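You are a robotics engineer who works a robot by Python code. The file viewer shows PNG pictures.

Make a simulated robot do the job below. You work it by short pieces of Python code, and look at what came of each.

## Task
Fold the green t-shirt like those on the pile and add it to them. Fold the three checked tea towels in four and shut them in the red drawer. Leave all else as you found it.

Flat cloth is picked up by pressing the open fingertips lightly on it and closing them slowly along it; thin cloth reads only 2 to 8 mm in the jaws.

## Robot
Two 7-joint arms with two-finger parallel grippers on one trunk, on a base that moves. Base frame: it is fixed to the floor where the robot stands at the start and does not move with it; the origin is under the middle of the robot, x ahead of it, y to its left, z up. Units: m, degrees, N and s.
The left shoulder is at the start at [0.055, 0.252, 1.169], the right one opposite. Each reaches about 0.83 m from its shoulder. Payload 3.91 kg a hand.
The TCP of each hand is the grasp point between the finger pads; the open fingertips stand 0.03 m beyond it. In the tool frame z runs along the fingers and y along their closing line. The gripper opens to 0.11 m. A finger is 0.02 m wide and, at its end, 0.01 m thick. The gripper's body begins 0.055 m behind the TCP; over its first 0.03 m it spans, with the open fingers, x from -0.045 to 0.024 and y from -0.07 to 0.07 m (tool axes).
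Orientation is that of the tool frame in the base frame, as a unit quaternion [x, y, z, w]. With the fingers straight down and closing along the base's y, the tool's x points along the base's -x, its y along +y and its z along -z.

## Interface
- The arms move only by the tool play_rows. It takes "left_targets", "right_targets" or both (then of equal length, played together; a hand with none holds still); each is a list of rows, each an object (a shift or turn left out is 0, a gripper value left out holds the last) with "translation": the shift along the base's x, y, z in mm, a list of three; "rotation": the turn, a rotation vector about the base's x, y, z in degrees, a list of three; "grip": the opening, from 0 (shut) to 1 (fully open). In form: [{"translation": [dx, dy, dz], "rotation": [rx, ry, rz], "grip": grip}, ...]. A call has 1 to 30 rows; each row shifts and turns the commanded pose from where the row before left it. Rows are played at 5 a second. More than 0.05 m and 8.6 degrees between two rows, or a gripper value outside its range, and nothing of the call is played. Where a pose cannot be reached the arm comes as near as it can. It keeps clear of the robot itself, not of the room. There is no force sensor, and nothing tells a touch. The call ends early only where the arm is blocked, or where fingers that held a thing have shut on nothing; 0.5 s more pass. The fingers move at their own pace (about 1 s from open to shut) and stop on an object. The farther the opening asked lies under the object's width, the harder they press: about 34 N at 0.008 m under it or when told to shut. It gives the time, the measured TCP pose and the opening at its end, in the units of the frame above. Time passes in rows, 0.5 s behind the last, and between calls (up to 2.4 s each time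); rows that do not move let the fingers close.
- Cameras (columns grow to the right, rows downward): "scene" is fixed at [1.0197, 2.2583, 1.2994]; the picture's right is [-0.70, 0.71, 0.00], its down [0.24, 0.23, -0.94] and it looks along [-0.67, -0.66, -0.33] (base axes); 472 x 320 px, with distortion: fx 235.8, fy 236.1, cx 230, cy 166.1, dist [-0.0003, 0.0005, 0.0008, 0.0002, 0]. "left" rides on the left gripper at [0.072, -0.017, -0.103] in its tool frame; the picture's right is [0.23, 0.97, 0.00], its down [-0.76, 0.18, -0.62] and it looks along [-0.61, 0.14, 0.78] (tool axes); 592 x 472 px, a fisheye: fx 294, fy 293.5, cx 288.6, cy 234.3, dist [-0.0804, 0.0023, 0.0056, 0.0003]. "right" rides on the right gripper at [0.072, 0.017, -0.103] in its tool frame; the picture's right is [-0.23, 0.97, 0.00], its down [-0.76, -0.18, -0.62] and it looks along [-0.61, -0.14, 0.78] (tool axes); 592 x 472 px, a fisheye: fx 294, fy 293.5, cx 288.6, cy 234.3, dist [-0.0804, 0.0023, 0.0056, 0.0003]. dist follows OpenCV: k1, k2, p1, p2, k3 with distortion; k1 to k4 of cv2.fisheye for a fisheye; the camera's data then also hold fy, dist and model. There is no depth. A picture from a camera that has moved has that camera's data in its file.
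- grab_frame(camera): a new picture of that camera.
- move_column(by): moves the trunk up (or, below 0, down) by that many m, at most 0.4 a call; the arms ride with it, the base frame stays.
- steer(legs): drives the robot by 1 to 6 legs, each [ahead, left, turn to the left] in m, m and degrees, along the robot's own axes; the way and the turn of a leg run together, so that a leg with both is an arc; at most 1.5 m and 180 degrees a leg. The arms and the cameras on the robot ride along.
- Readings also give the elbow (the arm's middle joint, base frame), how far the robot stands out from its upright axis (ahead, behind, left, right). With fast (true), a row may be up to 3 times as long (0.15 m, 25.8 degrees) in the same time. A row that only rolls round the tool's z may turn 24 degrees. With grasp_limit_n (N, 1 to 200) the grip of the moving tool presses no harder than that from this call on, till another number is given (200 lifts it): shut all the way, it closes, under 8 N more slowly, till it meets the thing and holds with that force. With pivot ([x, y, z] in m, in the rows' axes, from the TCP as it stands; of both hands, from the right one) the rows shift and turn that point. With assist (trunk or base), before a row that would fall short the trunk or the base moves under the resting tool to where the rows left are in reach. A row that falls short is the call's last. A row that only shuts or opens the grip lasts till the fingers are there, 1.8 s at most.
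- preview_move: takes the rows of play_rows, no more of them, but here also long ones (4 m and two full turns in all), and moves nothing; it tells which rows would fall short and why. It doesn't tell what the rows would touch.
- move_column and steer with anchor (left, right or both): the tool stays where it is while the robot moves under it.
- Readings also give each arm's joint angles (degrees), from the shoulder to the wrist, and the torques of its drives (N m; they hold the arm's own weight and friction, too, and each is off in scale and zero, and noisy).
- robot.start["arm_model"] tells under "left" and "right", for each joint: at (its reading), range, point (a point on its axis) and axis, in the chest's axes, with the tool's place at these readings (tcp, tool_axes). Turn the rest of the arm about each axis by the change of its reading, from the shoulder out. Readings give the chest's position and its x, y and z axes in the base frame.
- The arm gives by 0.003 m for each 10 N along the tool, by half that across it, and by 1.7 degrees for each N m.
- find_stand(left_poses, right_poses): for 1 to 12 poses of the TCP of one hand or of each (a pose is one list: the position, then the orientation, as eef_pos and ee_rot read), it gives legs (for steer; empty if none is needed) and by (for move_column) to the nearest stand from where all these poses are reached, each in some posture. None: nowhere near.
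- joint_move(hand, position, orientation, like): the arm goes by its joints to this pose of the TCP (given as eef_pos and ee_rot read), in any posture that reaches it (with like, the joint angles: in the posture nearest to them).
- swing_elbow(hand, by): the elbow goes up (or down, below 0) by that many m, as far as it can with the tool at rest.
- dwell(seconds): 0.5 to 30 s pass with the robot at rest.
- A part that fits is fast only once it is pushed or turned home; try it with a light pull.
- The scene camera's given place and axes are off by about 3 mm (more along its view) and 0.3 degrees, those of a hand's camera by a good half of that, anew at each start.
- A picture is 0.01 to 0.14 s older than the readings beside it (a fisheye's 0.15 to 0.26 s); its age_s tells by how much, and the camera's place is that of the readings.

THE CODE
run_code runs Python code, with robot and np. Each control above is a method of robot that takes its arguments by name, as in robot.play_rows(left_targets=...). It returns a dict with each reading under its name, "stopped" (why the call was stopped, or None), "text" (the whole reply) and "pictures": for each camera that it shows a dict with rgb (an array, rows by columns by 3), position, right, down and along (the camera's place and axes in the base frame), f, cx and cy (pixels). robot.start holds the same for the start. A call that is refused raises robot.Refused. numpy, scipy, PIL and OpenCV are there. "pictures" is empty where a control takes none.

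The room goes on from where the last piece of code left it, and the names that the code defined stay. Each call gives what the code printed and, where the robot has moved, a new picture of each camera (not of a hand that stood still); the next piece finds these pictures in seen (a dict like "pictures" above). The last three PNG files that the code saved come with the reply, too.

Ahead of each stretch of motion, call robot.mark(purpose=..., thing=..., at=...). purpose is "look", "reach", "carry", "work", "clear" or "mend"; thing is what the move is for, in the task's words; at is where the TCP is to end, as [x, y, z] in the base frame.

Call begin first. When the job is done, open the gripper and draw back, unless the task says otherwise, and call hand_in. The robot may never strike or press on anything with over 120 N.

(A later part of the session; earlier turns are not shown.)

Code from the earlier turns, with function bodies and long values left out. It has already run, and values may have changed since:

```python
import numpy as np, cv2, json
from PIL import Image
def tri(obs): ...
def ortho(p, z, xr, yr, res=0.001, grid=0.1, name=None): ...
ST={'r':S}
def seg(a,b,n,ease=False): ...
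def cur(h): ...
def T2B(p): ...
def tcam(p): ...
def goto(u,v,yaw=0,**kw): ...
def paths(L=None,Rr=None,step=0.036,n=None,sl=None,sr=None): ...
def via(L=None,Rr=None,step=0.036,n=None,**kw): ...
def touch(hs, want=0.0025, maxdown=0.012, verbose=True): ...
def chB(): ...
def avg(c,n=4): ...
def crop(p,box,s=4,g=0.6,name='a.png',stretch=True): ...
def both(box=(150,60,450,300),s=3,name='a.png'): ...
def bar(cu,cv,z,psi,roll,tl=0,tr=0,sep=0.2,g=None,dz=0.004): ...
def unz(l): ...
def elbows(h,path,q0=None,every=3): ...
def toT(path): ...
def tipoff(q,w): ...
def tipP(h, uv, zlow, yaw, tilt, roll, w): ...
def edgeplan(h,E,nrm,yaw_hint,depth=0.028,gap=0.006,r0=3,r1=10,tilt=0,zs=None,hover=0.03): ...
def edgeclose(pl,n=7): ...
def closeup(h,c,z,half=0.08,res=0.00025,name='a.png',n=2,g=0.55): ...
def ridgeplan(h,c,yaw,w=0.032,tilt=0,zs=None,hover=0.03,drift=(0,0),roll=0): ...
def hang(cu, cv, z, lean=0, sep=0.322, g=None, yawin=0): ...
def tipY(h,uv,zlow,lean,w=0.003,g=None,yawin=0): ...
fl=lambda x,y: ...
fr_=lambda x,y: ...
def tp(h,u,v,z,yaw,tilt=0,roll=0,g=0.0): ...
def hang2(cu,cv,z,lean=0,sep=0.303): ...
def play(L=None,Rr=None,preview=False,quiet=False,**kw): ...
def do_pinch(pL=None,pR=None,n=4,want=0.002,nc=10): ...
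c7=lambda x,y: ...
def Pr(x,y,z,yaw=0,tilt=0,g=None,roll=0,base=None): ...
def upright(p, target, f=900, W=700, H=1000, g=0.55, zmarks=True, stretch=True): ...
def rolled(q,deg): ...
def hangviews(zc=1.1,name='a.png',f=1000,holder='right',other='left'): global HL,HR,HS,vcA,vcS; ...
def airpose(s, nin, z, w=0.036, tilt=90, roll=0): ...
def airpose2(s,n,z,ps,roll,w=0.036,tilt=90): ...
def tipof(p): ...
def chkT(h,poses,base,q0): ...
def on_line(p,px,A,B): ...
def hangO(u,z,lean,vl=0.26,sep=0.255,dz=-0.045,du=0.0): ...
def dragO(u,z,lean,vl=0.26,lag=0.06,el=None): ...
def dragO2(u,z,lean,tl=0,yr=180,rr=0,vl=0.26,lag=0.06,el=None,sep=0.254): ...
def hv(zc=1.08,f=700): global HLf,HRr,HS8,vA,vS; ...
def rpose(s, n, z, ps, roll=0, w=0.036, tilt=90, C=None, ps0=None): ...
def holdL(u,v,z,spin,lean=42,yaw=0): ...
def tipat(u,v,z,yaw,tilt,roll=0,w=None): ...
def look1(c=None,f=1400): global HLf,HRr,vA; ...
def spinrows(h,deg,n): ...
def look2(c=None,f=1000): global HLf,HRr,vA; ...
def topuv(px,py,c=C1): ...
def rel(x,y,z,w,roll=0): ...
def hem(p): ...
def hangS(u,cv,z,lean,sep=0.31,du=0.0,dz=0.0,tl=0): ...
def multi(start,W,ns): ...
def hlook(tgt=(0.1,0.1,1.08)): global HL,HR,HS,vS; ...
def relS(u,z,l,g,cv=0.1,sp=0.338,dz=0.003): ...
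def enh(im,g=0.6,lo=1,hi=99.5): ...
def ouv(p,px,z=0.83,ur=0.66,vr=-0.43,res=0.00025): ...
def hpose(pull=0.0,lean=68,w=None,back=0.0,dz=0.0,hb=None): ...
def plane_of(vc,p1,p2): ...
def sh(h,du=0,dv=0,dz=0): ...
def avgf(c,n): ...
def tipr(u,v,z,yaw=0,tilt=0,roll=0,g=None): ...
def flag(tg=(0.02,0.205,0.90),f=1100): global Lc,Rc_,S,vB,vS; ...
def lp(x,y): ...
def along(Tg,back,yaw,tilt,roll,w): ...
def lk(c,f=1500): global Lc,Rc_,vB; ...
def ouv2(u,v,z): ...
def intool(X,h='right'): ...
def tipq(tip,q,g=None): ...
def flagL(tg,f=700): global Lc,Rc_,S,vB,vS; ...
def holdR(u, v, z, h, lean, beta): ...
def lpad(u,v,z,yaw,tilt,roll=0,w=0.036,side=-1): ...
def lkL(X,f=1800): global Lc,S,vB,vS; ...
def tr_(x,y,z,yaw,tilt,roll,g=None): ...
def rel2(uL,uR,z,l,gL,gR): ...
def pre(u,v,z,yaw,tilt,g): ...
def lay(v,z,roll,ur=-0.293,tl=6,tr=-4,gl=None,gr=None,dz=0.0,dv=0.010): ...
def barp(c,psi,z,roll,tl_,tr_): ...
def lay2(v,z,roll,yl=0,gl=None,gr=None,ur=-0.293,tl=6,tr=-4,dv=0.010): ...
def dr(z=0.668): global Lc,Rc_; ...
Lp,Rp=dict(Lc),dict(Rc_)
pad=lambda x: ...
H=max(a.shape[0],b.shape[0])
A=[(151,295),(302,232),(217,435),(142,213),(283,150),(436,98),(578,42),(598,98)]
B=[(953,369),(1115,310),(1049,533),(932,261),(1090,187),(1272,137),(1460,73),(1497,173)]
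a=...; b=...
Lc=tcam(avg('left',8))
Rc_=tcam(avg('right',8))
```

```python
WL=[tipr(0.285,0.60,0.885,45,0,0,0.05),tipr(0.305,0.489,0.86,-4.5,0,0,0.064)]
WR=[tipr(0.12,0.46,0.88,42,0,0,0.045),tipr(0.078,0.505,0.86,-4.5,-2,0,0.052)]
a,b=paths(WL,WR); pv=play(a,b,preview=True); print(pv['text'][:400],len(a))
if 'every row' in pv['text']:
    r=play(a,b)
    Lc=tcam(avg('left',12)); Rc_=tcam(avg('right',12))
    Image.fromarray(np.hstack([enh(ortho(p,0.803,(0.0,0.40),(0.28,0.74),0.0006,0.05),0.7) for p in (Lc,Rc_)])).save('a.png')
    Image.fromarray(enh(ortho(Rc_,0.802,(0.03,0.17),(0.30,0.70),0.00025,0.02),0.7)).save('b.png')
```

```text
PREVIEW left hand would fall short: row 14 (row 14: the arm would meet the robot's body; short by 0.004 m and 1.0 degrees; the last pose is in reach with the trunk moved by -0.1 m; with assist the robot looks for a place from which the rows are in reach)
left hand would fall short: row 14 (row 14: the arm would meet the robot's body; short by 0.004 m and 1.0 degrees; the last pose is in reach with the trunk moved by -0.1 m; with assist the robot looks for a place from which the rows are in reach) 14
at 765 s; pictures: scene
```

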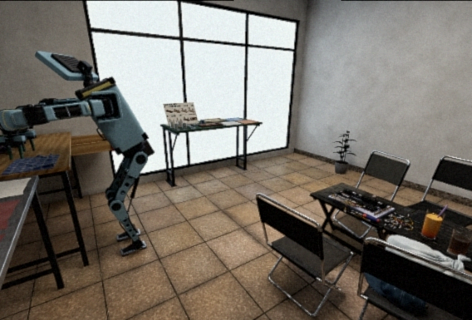

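```python
for tl,trr,zl,zr,yl in [(0,-2,0.86,0.86,-4.5),(4,-2,0.86,0.86,-4.5),(0,-2,0.84,0.84,-4.5),(0,-2,0.80,0.80,-4.5),(0,-2,0.86,0.84,-4.5),(0,-2,0.86,0.86,0)]:
    WL=[tipr(0.285,0.60,0.885,45,0,0,0.05),tipr(0.305,0.489,zl,yl,tl,0,0.064)]
    WR=[tipr(0.12,0.46,0.88,42,0,0,0.045),tipr(0.078,0.505,zr,-4.5,trr,0,0.052)]
    a,b=paths(WL,WR); pv=play(a,b,preview=True,quiet=True); print((tl,trr,zl,zr,yl),pv['text'][:140],len(a))
pv=play(a,None,preview=True,quiet=True); print(pv['text'][:200])
print(ST['r']['chest position'],ST['r']['chest axes'],ST['r']['trunk travel left (down, up)'])
```

```text
PREVIEW left hand would fall short: row 14 (row 14: the arm would meet the robot's body; short by 0.004 m and 1.0 degrees; the last pose is in reach with the trunk moved by -0.1 m; with assist the robot looks for a place from which the rows are in reach)
(0, -2, 0.86, 0.86, -4.5) left hand would fall short: row 14 (row 14: the arm would meet the robot's body; short by 0.004 m and 1.0 degrees; the last pose is in reach 14
PREVIEW every row is in reach
(4, -2, 0.86, 0.86, -4.5) every row is in reach 14
PREVIEW left hand would fall short: row 14 (row 14: the arm would meet the robot's body; short by 0.007 m and 2.0 degrees; the last pose is in reach with the trunk moved by -0.1 m; with assist the robot looks for a place from which the rows are in reach)
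(0, -2, 0.84, 0.84, -4.5) left hand would fall short: row 14 (row 14: the arm would meet the robot's body; short by 0.007 m and 2.0 degrees; the last pose is in reach 14
PREVIEW left hand would fall short: row 13, 14 (row 13: the arm would meet the robot's body; short by 0.007 m and 2.0 degrees; the last pose is in reach with the trunk moved by -0.15 m; with assist the robot looks for a place from which the rows are in reach)
(0, -2, 0.8, 0.8, -4.5) left hand would fall short: row 13, 14 (row 13: the arm would meet the robot's body; short by 0.007 m and 2.0 degrees; the last pose is in r 14
PREVIEW left hand would fall short: row 14 (row 14: the arm would meet the robot's body; short by 0.004 m and 1.0 degrees; the last pose is in reach with the trunk moved by -0.1 m; with assist the robot looks for a place from which the rows are in reach)
(0, -2, 0.86, 0.84, -4.5) left hand would fall short: row 14 (row 14: the arm would meet the robot's body; short by 0.004 m and 1.0 degrees; the last pose is in reach 14
PREVIEW left hand would fall short: row 14 (row 14: the arm would meet the robot's body; short by 0.004 m and 1.0 degrees; the last pose is in reach with the trunk moved by -0.1 m; with assist the robot looks for a place from which the rows are in reach)
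(0, -2, 0.86, 0.86, 0) left hand would fall short: row 14 (row 14: the arm would meet the robot's body; short by 0.004 m and 1.0 degrees; the last pose is in reach 14
PREVIEW left hand would fall short: row 14 (row 14: the arm would meet the robot's body; short by 0.008 m and 3.0 degrees; the last pose is in reach with the trunk moved by -0.1 m; with assist the robot looks for a place from which the rows are in reach)
left hand would fall short: row 14 (row 14: the arm would meet the robot's body; short by 0.008 m and 3.0 degrees; the last pose is in reach with the trunk moved by -0.1 m; with assist the robot looks
[0.4366, 0.4358, 1.1787] [[0.8935, -0.2126, -0.3956], [0.2317, 0.9728, 0.0003], [0.3847, -0.0919, 0.9184]] [-0.431, 0.083]
at 765 s; pictures: scene
```

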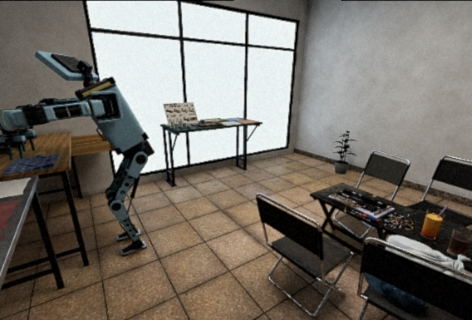

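```python
r=goto(-0.28,0.515,0)
WL=[tipr(0.295,0.575,0.885,42,0,0,0.05),tipr(0.305,0.489,0.86,-4.5,0,0,0.064)]
WR=[tipr(0.13,0.45,0.88,42,0,0,0.045),tipr(0.078,0.505,0.86,-4.5,-2,0,0.052)]
a,b=paths(WL,WR)
pv=play(a+seg(a[-1],tipr(0.305,0.489,0.795,-4.5,0,0,0.064),3),b+seg(b[-1],tipr(0.078,0.505,0.795,-4.5,-2,0,0.052),3),preview=True); print(pv['text'][:400],len(a))
if 'every row' in pv['text']:
    r=play(a,b)
    Lc=tcam(avg('left',12)); Rc_=tcam(avg('right',12))
    Image.fromarray(np.hstack([enh(ortho(p,0.803,(0.0,0.40),(0.28,0.74),0.0006,0.05),0.7) for p in (Lc,Rc_)])).save('a.png')
    Image.fromarray(enh(ortho(Rc_,0.802,(0.03,0.17),(0.30,0.70),0.00025,0.02),0.7)).save('b.png')
```

```text
t=766.7 stopped=None base=[0.4143, 0.4031, -12.6] chest=[0.4495, 0.3965, 1.1787]
 left p=[0.9678 0.3958 0.9091] w=0.0387 q=[109.7, 22.0, -97.4, 84.3, 84.0, -85.8, 143.6] elbow=[0.8541, 0.6639, 1.1469] err=[0. 0. 0.]
 right p=[0.8959 0.1943 0.9094] w=0.0387 q=[109.5, 23.0, -97.0, 89.2, 85.9, -85.3, -13.5] elbow=[0.6989, -0.0217, 1.1459] err=[0. 0. 0.]
baseT [-0.2798  0.5175  0.    ]
PREVIEW every row is in reach
every row is in reach 14
t=770.2 stopped=None base=[0.4143, 0.403, -12.6] chest=[0.4492, 0.3969, 1.1787]
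 left p=[0.9788 0.2476 0.8901] w=0.0645 q=[105.2, -4.3, -93.7, 48.8, 85.9, -82.3, 49.3] elbow=[0.8279, 0.5138, 1.123] err=[-0.  -0.1  0.1]
 right p=[0.7612 0.3127 0.8902] w=0.0507 q=[101.6, 17.3, -94.6, 113.5, 78.5, -86.6, 101.3] elbow=[0.7082, 0.0079, 1.1021] err=[-0.6  0.2  0.2]
at 770 s; pictures: scene, right, left, a.png, b.png
```

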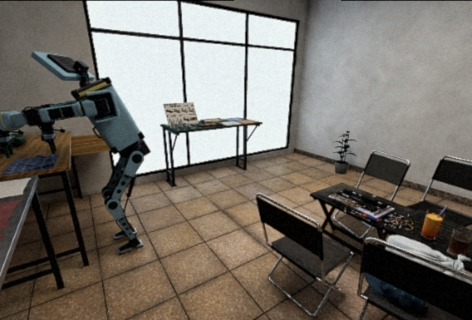

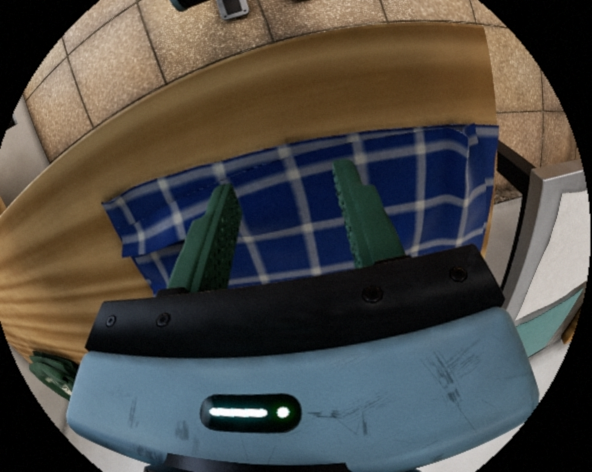

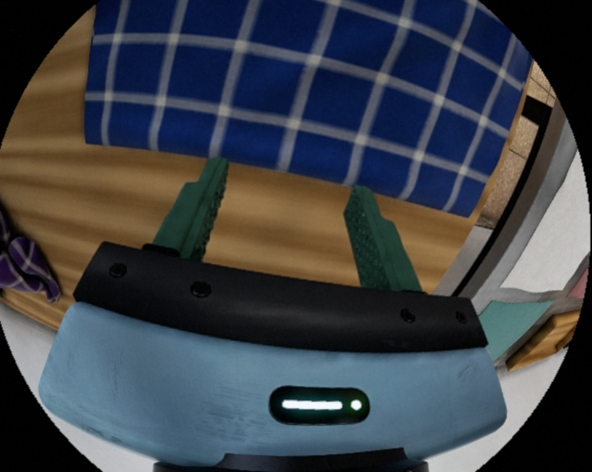

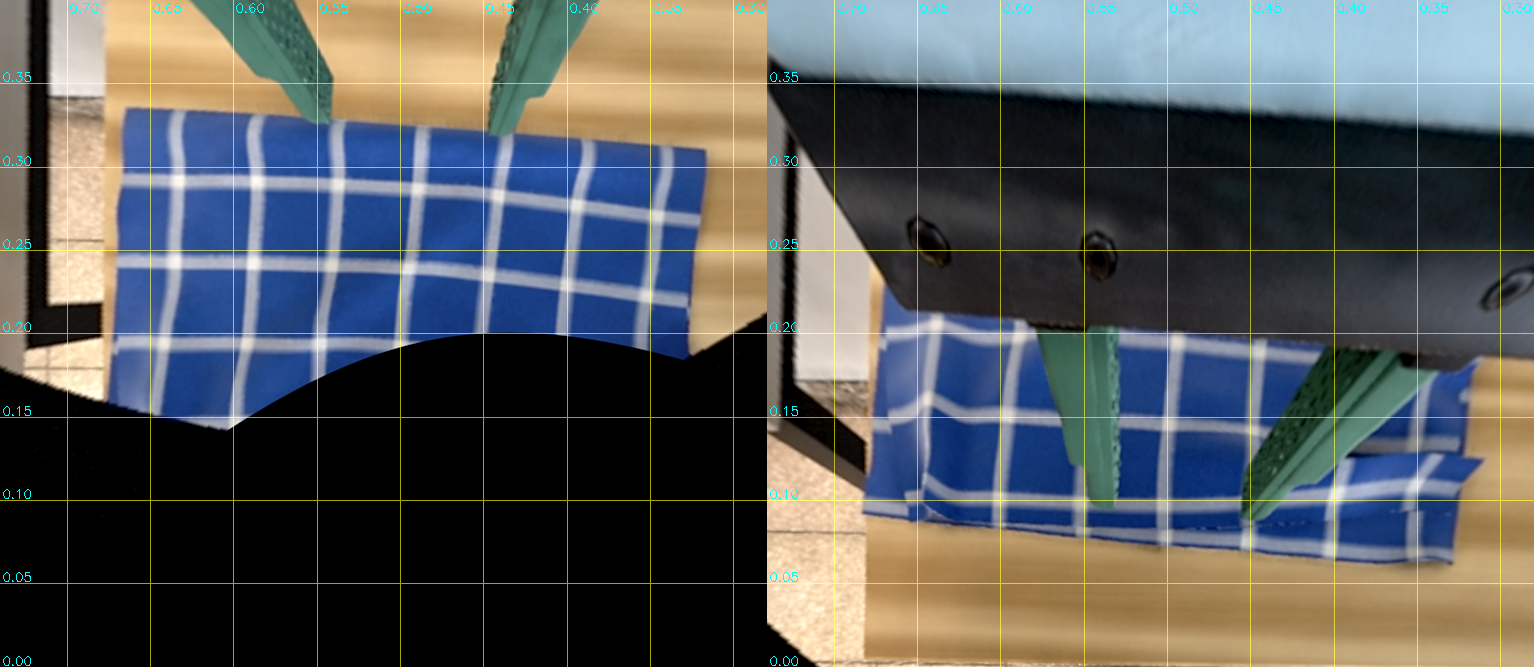

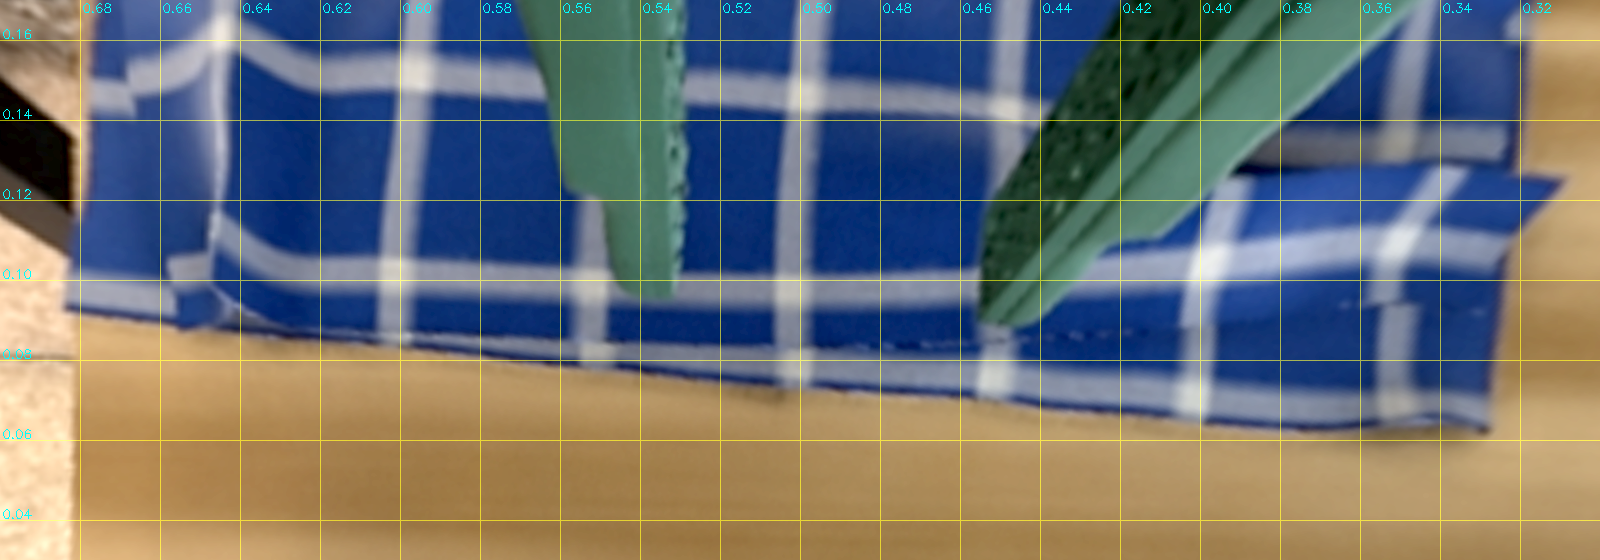

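```python
pL=ridgeplan('left',(0.296,0.491),-4.0,w=0.064,tilt=0)
robot.mark(purpose='reach',thing='blue checked tea towel, near the crease',at=list(pL['down'][0]))
hovR=tipP('right',(0.076,0.506),0.822,-5.0,-2,0,0.052)
via([pL['down']],[hovR],n=4,quiet=True)
touch(['left'],want=0.002)
r=play(edgeclose(pL,11),None)
robot.mark(purpose='work',thing='blue checked tea towel: draw the top layer back from the lower hem',at=list(sh('left',0.012,-0.001,0.012)[0]))
r=play(multi(cur('left'),[sh('left',0.003,0,0.008),sh('left',0.012,-0.001,0.012)],[1,3]),None)
Lc=tcam(avg('left',12)); Rc_=tcam(avg('right',12))
Image.fromarray(np.hstack([enh(ortho(p,0.803,(0.0,0.40),(0.28,0.74),0.0006,0.05),0.7) for p in (Lc,Rc_)])).save('a.png')
Image.fromarray(enh(ortho(Rc_,0.802,(0.03,0.17),(0.30,0.70),0.00025,0.02),0.7)).save('b.png')
```

```text
{'left': (0.8279, np.float64(2.4))}
t=781.0 stopped=None base=[0.4143, 0.403, -12.6] chest=[0.4481, 0.3972, 1.1796]
 left p=[0.9703 0.2517 0.8282] w=0.0063 q=[99.6, -5.2, -96.7, 46.0, 84.1, -76.7, 48.6] elbow=[0.8199, 0.5108, 1.0911] err=[-0.2  0.1  2.7]
 right p=[0.7597 0.3142 0.8532] w=0.0507 q=[97.9, 16.9, -97.4, 111.2, 73.9, -84.0, 100.8] elbow=[0.7041, 0.0119, 1.0821] err=[-0.3  0.3  0.9]
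t=782.1 stopped=None base=[0.4143, 0.4029, -12.6] chest=[0.4487, 0.397, 1.1796]
 left p=[0.9822 0.2482 0.8377] w=0.0021 q=[100.2, -7.5, -95.6, 40.6, 84.7, -77.9, 45.1] elbow=[0.815, 0.498, 1.096] err=[0.2 0.2 0.2]
 right p=[0.7602 0.314  0.8532] w=0.0507 q=[97.9, 16.9, -97.4, 111.2, 73.9, -84.0, 100.9] elbow=[0.7041, 0.0119, 1.0821] err=[0.2 0.1 0.9]
at 782 s; pictures: scene, right, left, a.png, b.png
```

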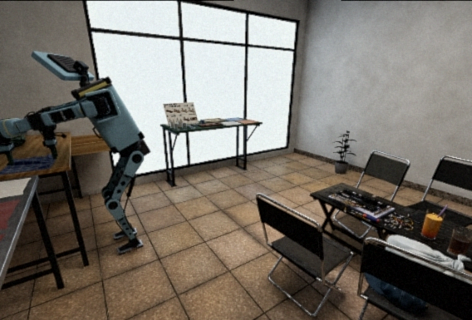

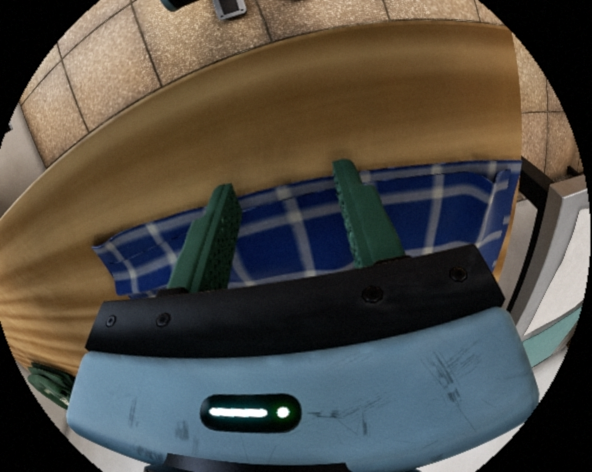

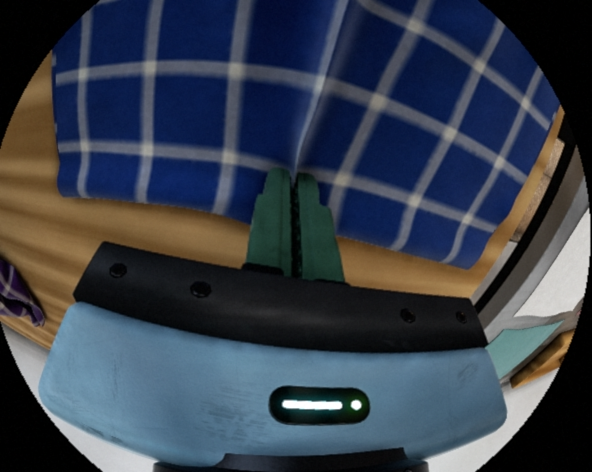

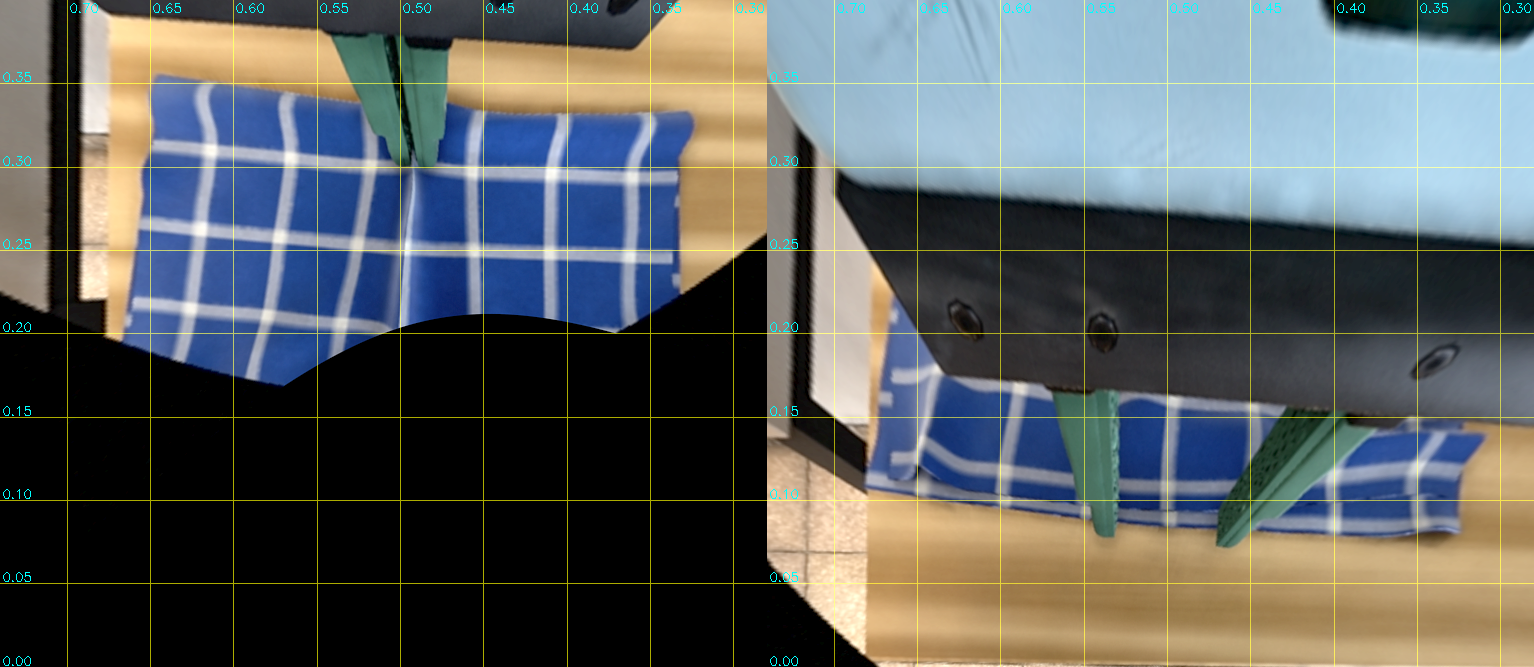

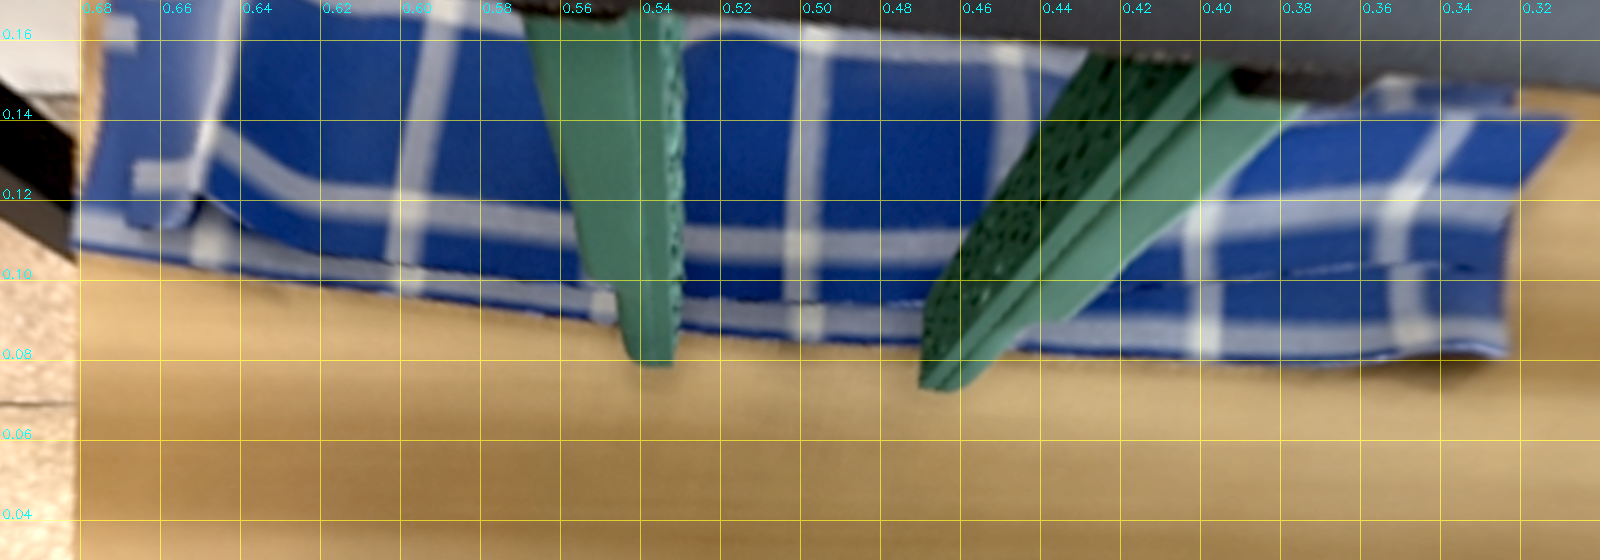

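```python
pR=ridgeplan('right',(0.0833,0.506),-5.0,w=0.052,tilt=-2)
robot.mark(purpose='reach',thing='blue checked tea towel, lower hem',at=list(pR['down'][0]))
via(None,[pR['down']],n=3,quiet=True)
touch(['right'],want=0.002)
Rc_=tcam(avg('right',12)); im0=enh(ortho(Rc_,0.802,(0.05,0.14),(0.36,0.66),0.0002,0.02),0.7)
robot.mark(purpose='work',thing='blue checked tea towel: draw the top layer back from the lower hem',at=list(sh('left',0.011,-0.001,0.003)[0]))
r=play(seg(cur('left'),sh('left',0.011,-0.001,0.003),4),None)
Lc=tcam(avg('left',12)); Rc_=tcam(avg('right',12))
Image.fromarray(np.hstack([enh(ortho(p,0.803,(0.0,0.40),(0.28,0.74),0.0006,0.05),0.7) for p in (Lc,Rc_)])).save('a.png')
Image.fromarray(np.vstack([im0,enh(ortho(Rc_,0.802,(0.05,0.14),(0.36,0.66),0.0002,0.02),0.7)])).save('b.png')
```

```text
{'right': (0.8328, np.float64(3.5))}
t=785.0 stopped=None base=[0.4143, 0.403, -12.6] chest=[0.4489, 0.3971, 1.178]
 left p=[0.9923 0.2447 0.8415] w=0.0021 q=[100.6, -10.4, -94.7, 33.8, 85.1, -78.5, 41.1] elbow=[0.8088, 0.4831, 1.096] err=[-0.2  0.1  1. ]
 right p=[0.7669 0.3128 0.8328] w=0.0507 q=[97.4, 16.4, -99.5, 108.6, 72.6, -81.6, 99.5] elbow=[0.7041, 0.0139, 1.0749] err=[-0.3  0.5  3.5]
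at 785 s; pictures: scene, right, left, a.png, b.png
```

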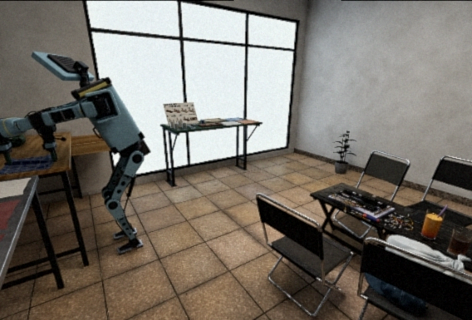

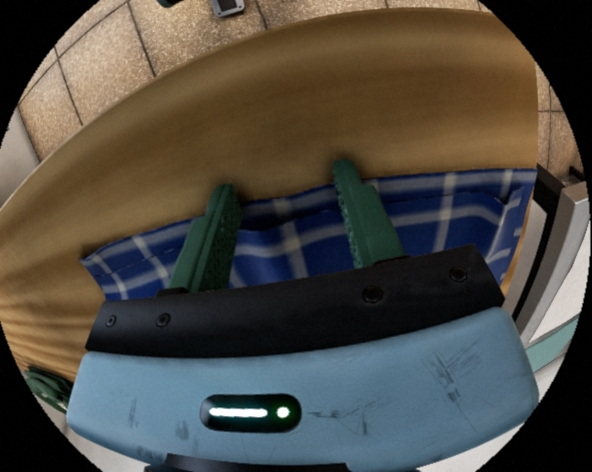

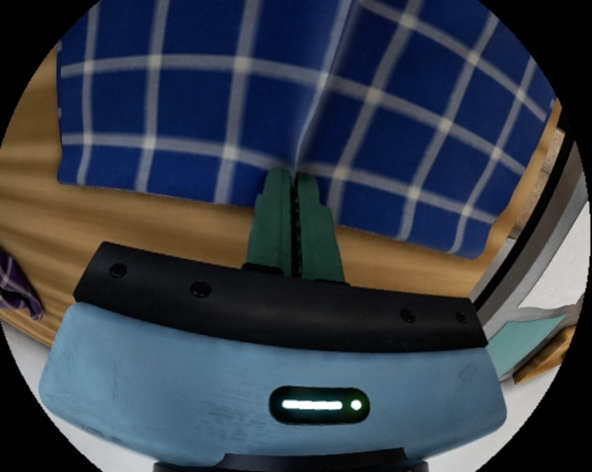

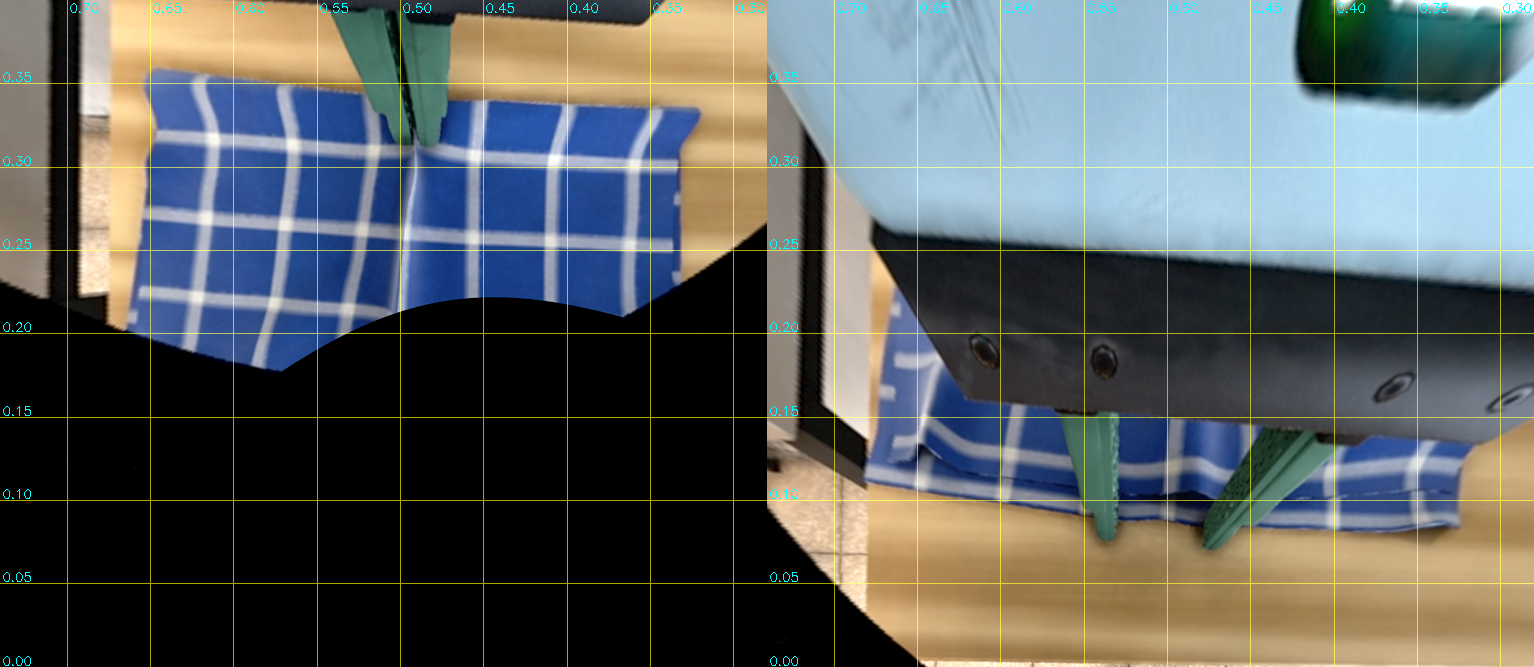

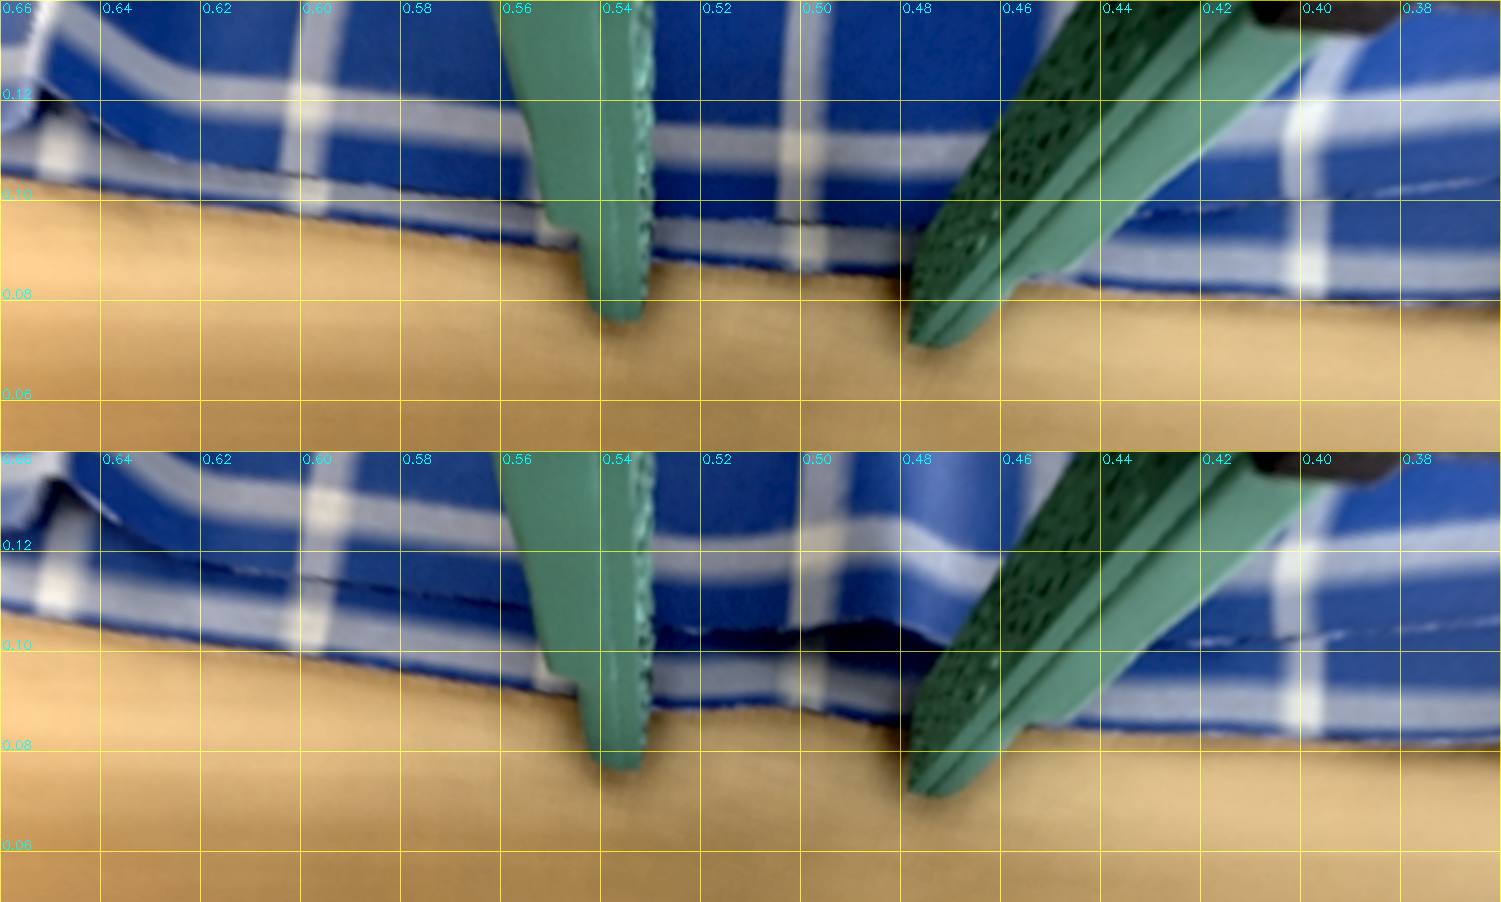

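```python
pR=ridgeplan('right',(0.0912,0.5055),-5.0,w=0.052,tilt=-2)
robot.mark(purpose='reach',thing='blue checked tea towel, lower hem',at=list(pR['down'][0]))
rows=[sh('right',0.001,0,0.011),tipP('right',(0.0905,0.5055),0.809,-5,-2,0,0.052),pR['down']]
play(None,rows,quiet=True)
touch(['right'],want=0.002)
Rc_=tcam(avg('right',8)); im0=enh(ortho(Rc_,0.802,(0.05,0.14),(0.36,0.66),0.0002,0.02),0.7)
r=play(None,edgeclose(pR,11))
Rc_=tcam(avg('right',8))
Image.fromarray(np.vstack([im0,enh(ortho(Rc_,0.802,(0.05,0.14),(0.36,0.66),0.0002,0.02),0.7)])).save('b.png')
print(tipof(cur('left')),tipof(cur('right')))
```

```text
{'right': (0.833, np.float64(3.7))}
t=790.7 stopped=None base=[0.4143, 0.403, -12.6] chest=[0.4491, 0.3971, 1.178]
 left p=[0.9929 0.2444 0.8411] w=0.0021 q=[100.6, -10.5, -94.7, 33.6, 85.0, -78.4, 41.1] elbow=[0.808, 0.482, 1.0962] err=[ 0.4 -0.2  0.6]
 right p=[0.7746 0.3107 0.8328] w=0.0021 q=[97.3, 16.3, -98.9, 107.2, 72.9, -81.9, 97.9] elbow=[0.704, 0.0151, 1.075] err=[-0.2  0.6  3.5]
[0.319  0.489  0.8105] [0.0912 0.5055 0.7993]
at 791 s; pictures: scene, right, b.png
```

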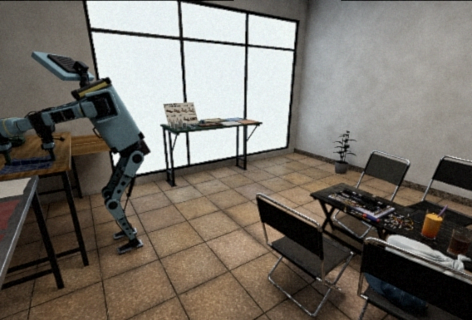

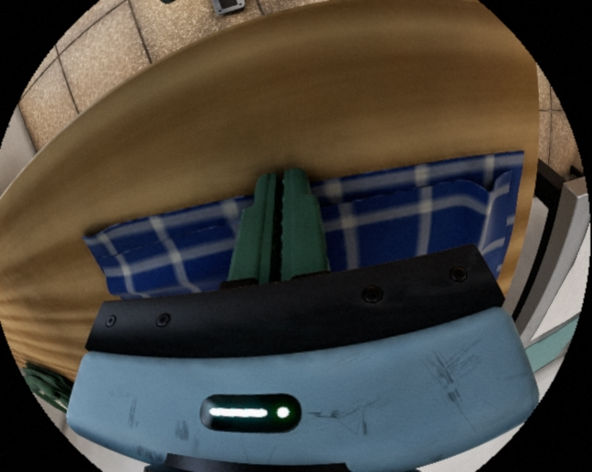

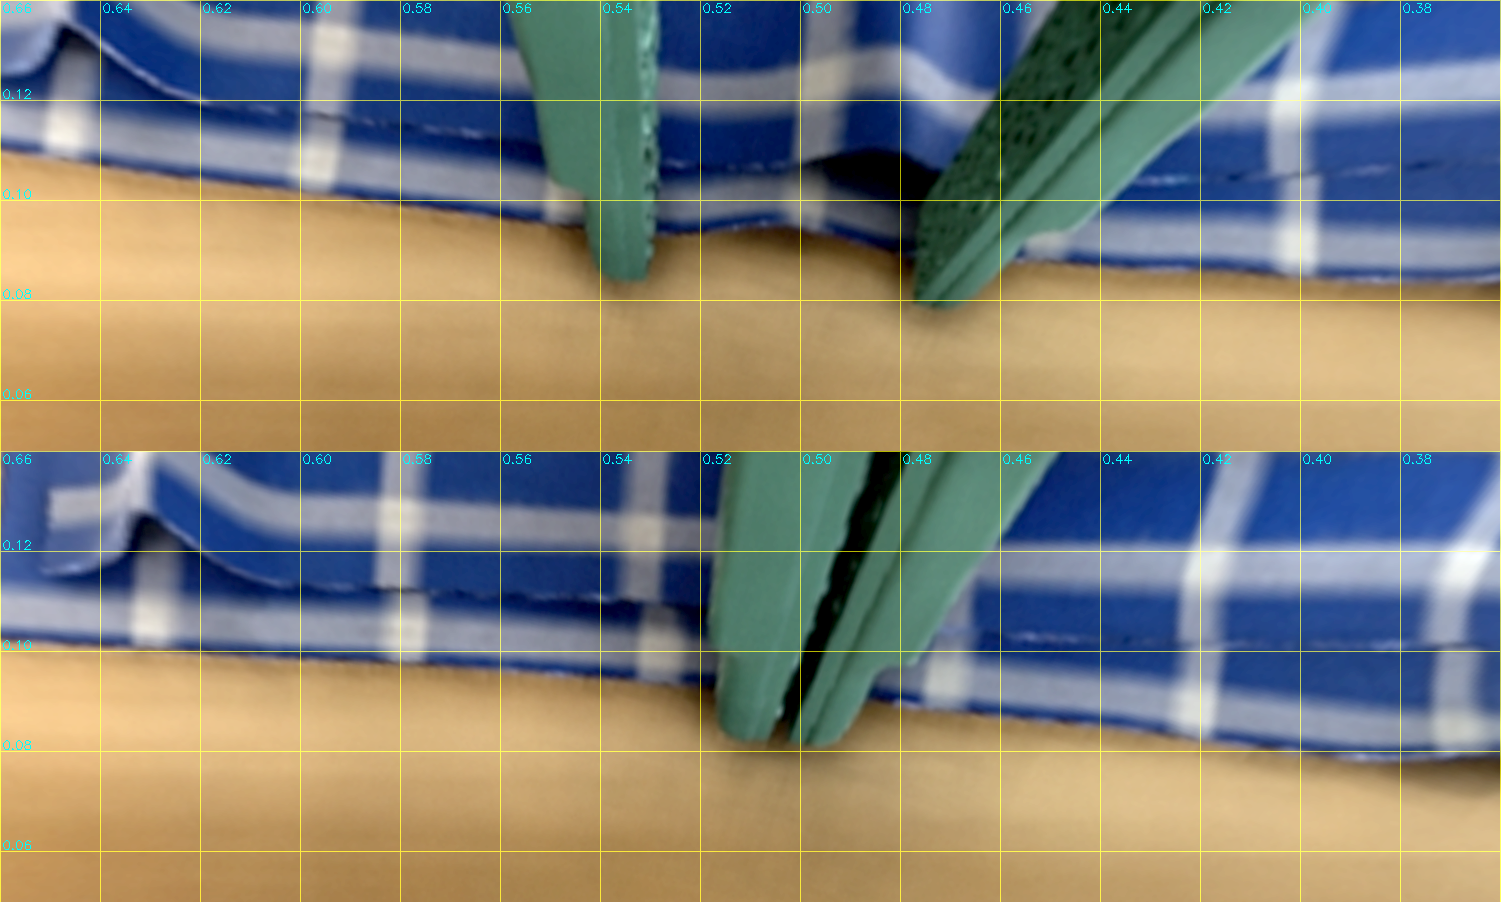

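```python
robot.mark(purpose='work',thing='blue checked tea towel: lift by its middle line for the second fold',at=list(sh('right',0,0,0.2)[0]))
Lw=[tipr(0.3145,0.4893,0.818,-4,1,0),tipr(0.3145,0.4893,0.848,-4,3,0)]
Rw=[tipr(0.0922,0.5055,0.813,-5,-2,0),tipr(0.0925,0.5055,0.846,-5,-3,0)]
r=play(multi(cur('left'),Lw,[2,3]),multi(cur('right'),Rw,[2,3]))
Lc=tcam(avg('left',8)); Rc_=tcam(avg('right',8))
Image.fromarray(np.hstack([crop(Lc,(100,0,500,300),s=2,name=None),crop(Rc_,(90,60,490,360),s=2,name=None)])).save('a.png')
```

```text
t=792.3 stopped=None base=[0.4144, 0.403, -12.6] chest=[0.4491, 0.3969, 1.1783]
 left p=[0.9869 0.246  0.8786] w=0.0021 q=[105.1, -4.4, -96.2, 48.4, 85.3, -78.6, 49.8] elbow=[0.828, 0.513, 1.1201] err=[ 0.2 -0.4  0.6]
 right p=[0.7762 0.3095 0.8762] w=0.0021 q=[100.5, 17.1, -94.9, 109.2, 78.5, -85.7, 97.7] elbow=[0.707, 0.01, 1.0951] err=[-0.3 -0.2  0.2]
at 792 s; pictures: scene, right, left, a.png
```

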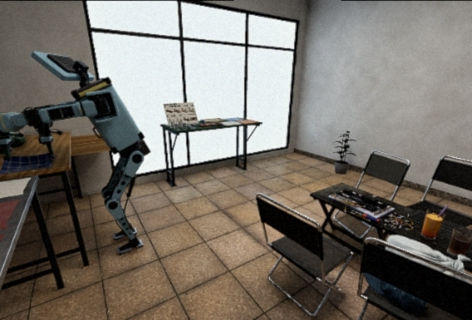

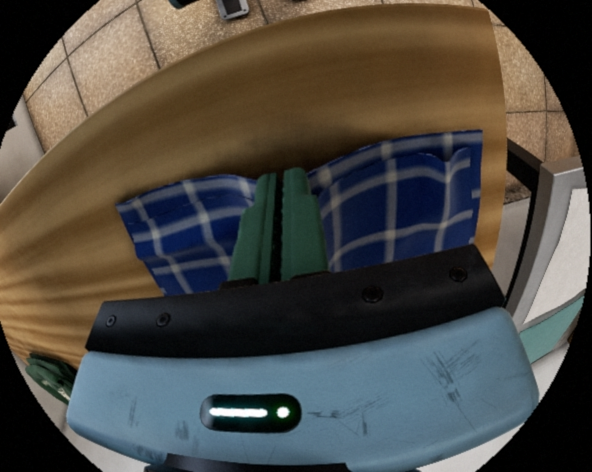

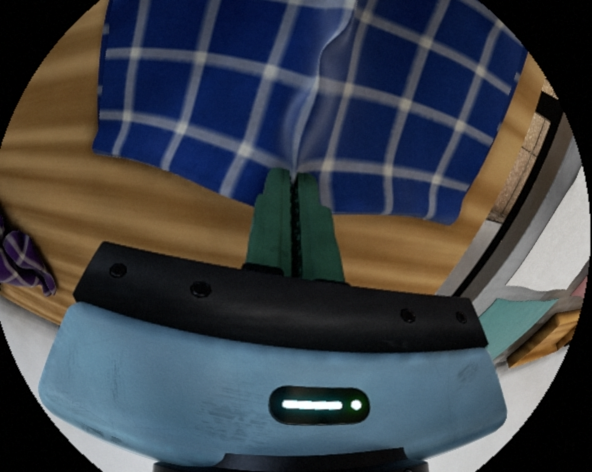

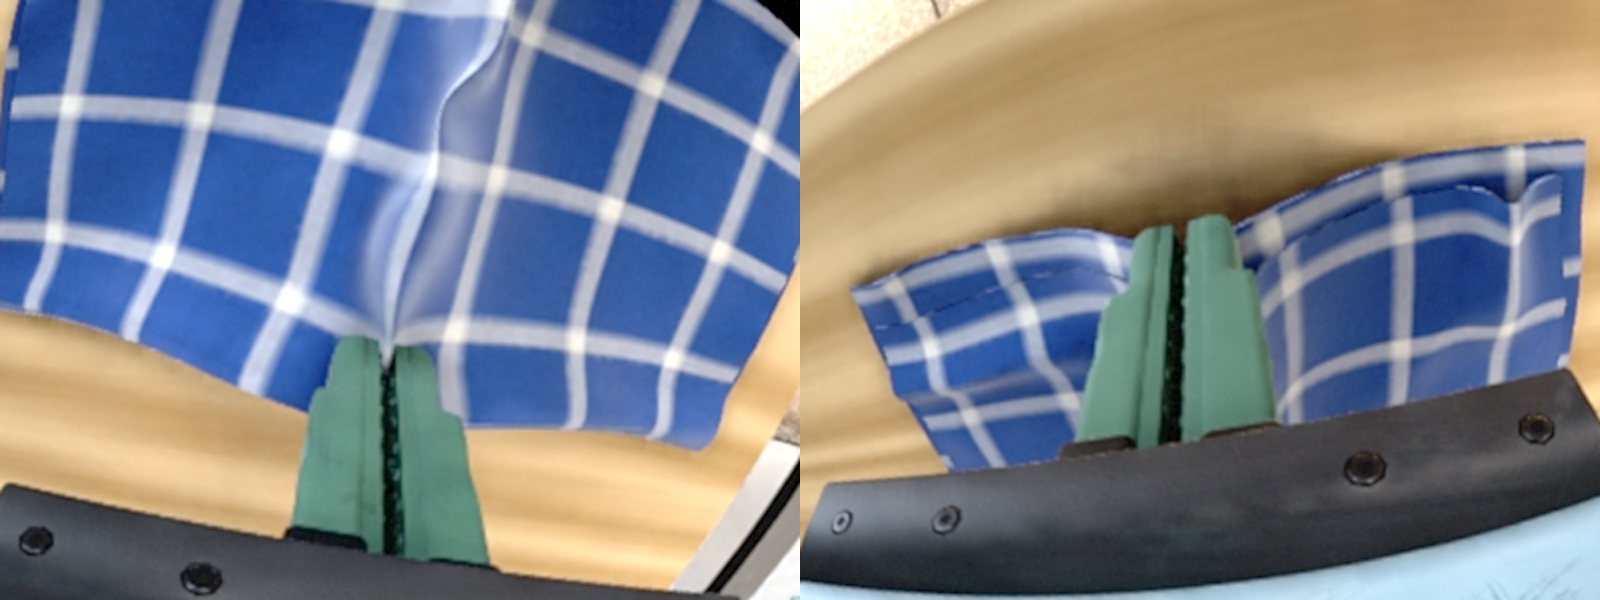

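```python
Lw=[tipr(0.3145,0.4893,0.90,-4.2,5,0),tipr(0.3145,0.4893,1.005,-4.2,6,0)]
Rw=[tipr(0.0922,0.5055,0.90,-4.2,-4,0),tipr(0.0922,0.5055,1.005,-4.2,-4,0)]
a,b=multi(cur('left'),Lw,[4,7]),multi(cur('right'),Rw,[4,7])
pv=play(a,b,preview=True)
if 'every row' in pv['text']:
    r=play(a,b)
    Lc=tcam(avg('left',8)); Rc_=tcam(avg('right',8)); S=tcam(avg('scene',20))
    Image.fromarray(np.hstack([crop(Lc,(100,0,500,300),s=2,name=None),crop(Rc_,(90,60,490,360),s=2,name=None)])).save('a.png')
    s_,vS=upright(S,[0.2,0.5,0.92],f=3000,W=800,H=700,g=0.6); Image.fromarray(s_).save('b.png')
```

```text
PREVIEW every row is in reach
t=795.6 stopped=None base=[0.4143, 0.4029, -12.6] chest=[0.4491, 0.3969, 1.1791]
 left p=[0.9839 0.2465 1.0354] w=0.0021 q=[118.9, -1.0, -89.7, 57.2, 89.7, -89.9, 54.2] elbow=[0.8371, 0.5322, 1.2041] err=[-1.3 -0.3  0.6]
 right p=[0.7765 0.3098 1.0351] w=0.0021 q=[114.5, 16.9, -81.9, 110.8, 98.2, -96.9, 99.0] elbow=[0.716, 0.0091, 1.182] err=[-0.3  0.2  0.2]
at 796 s; pictures: scene, right, left, a.png, b.png
```

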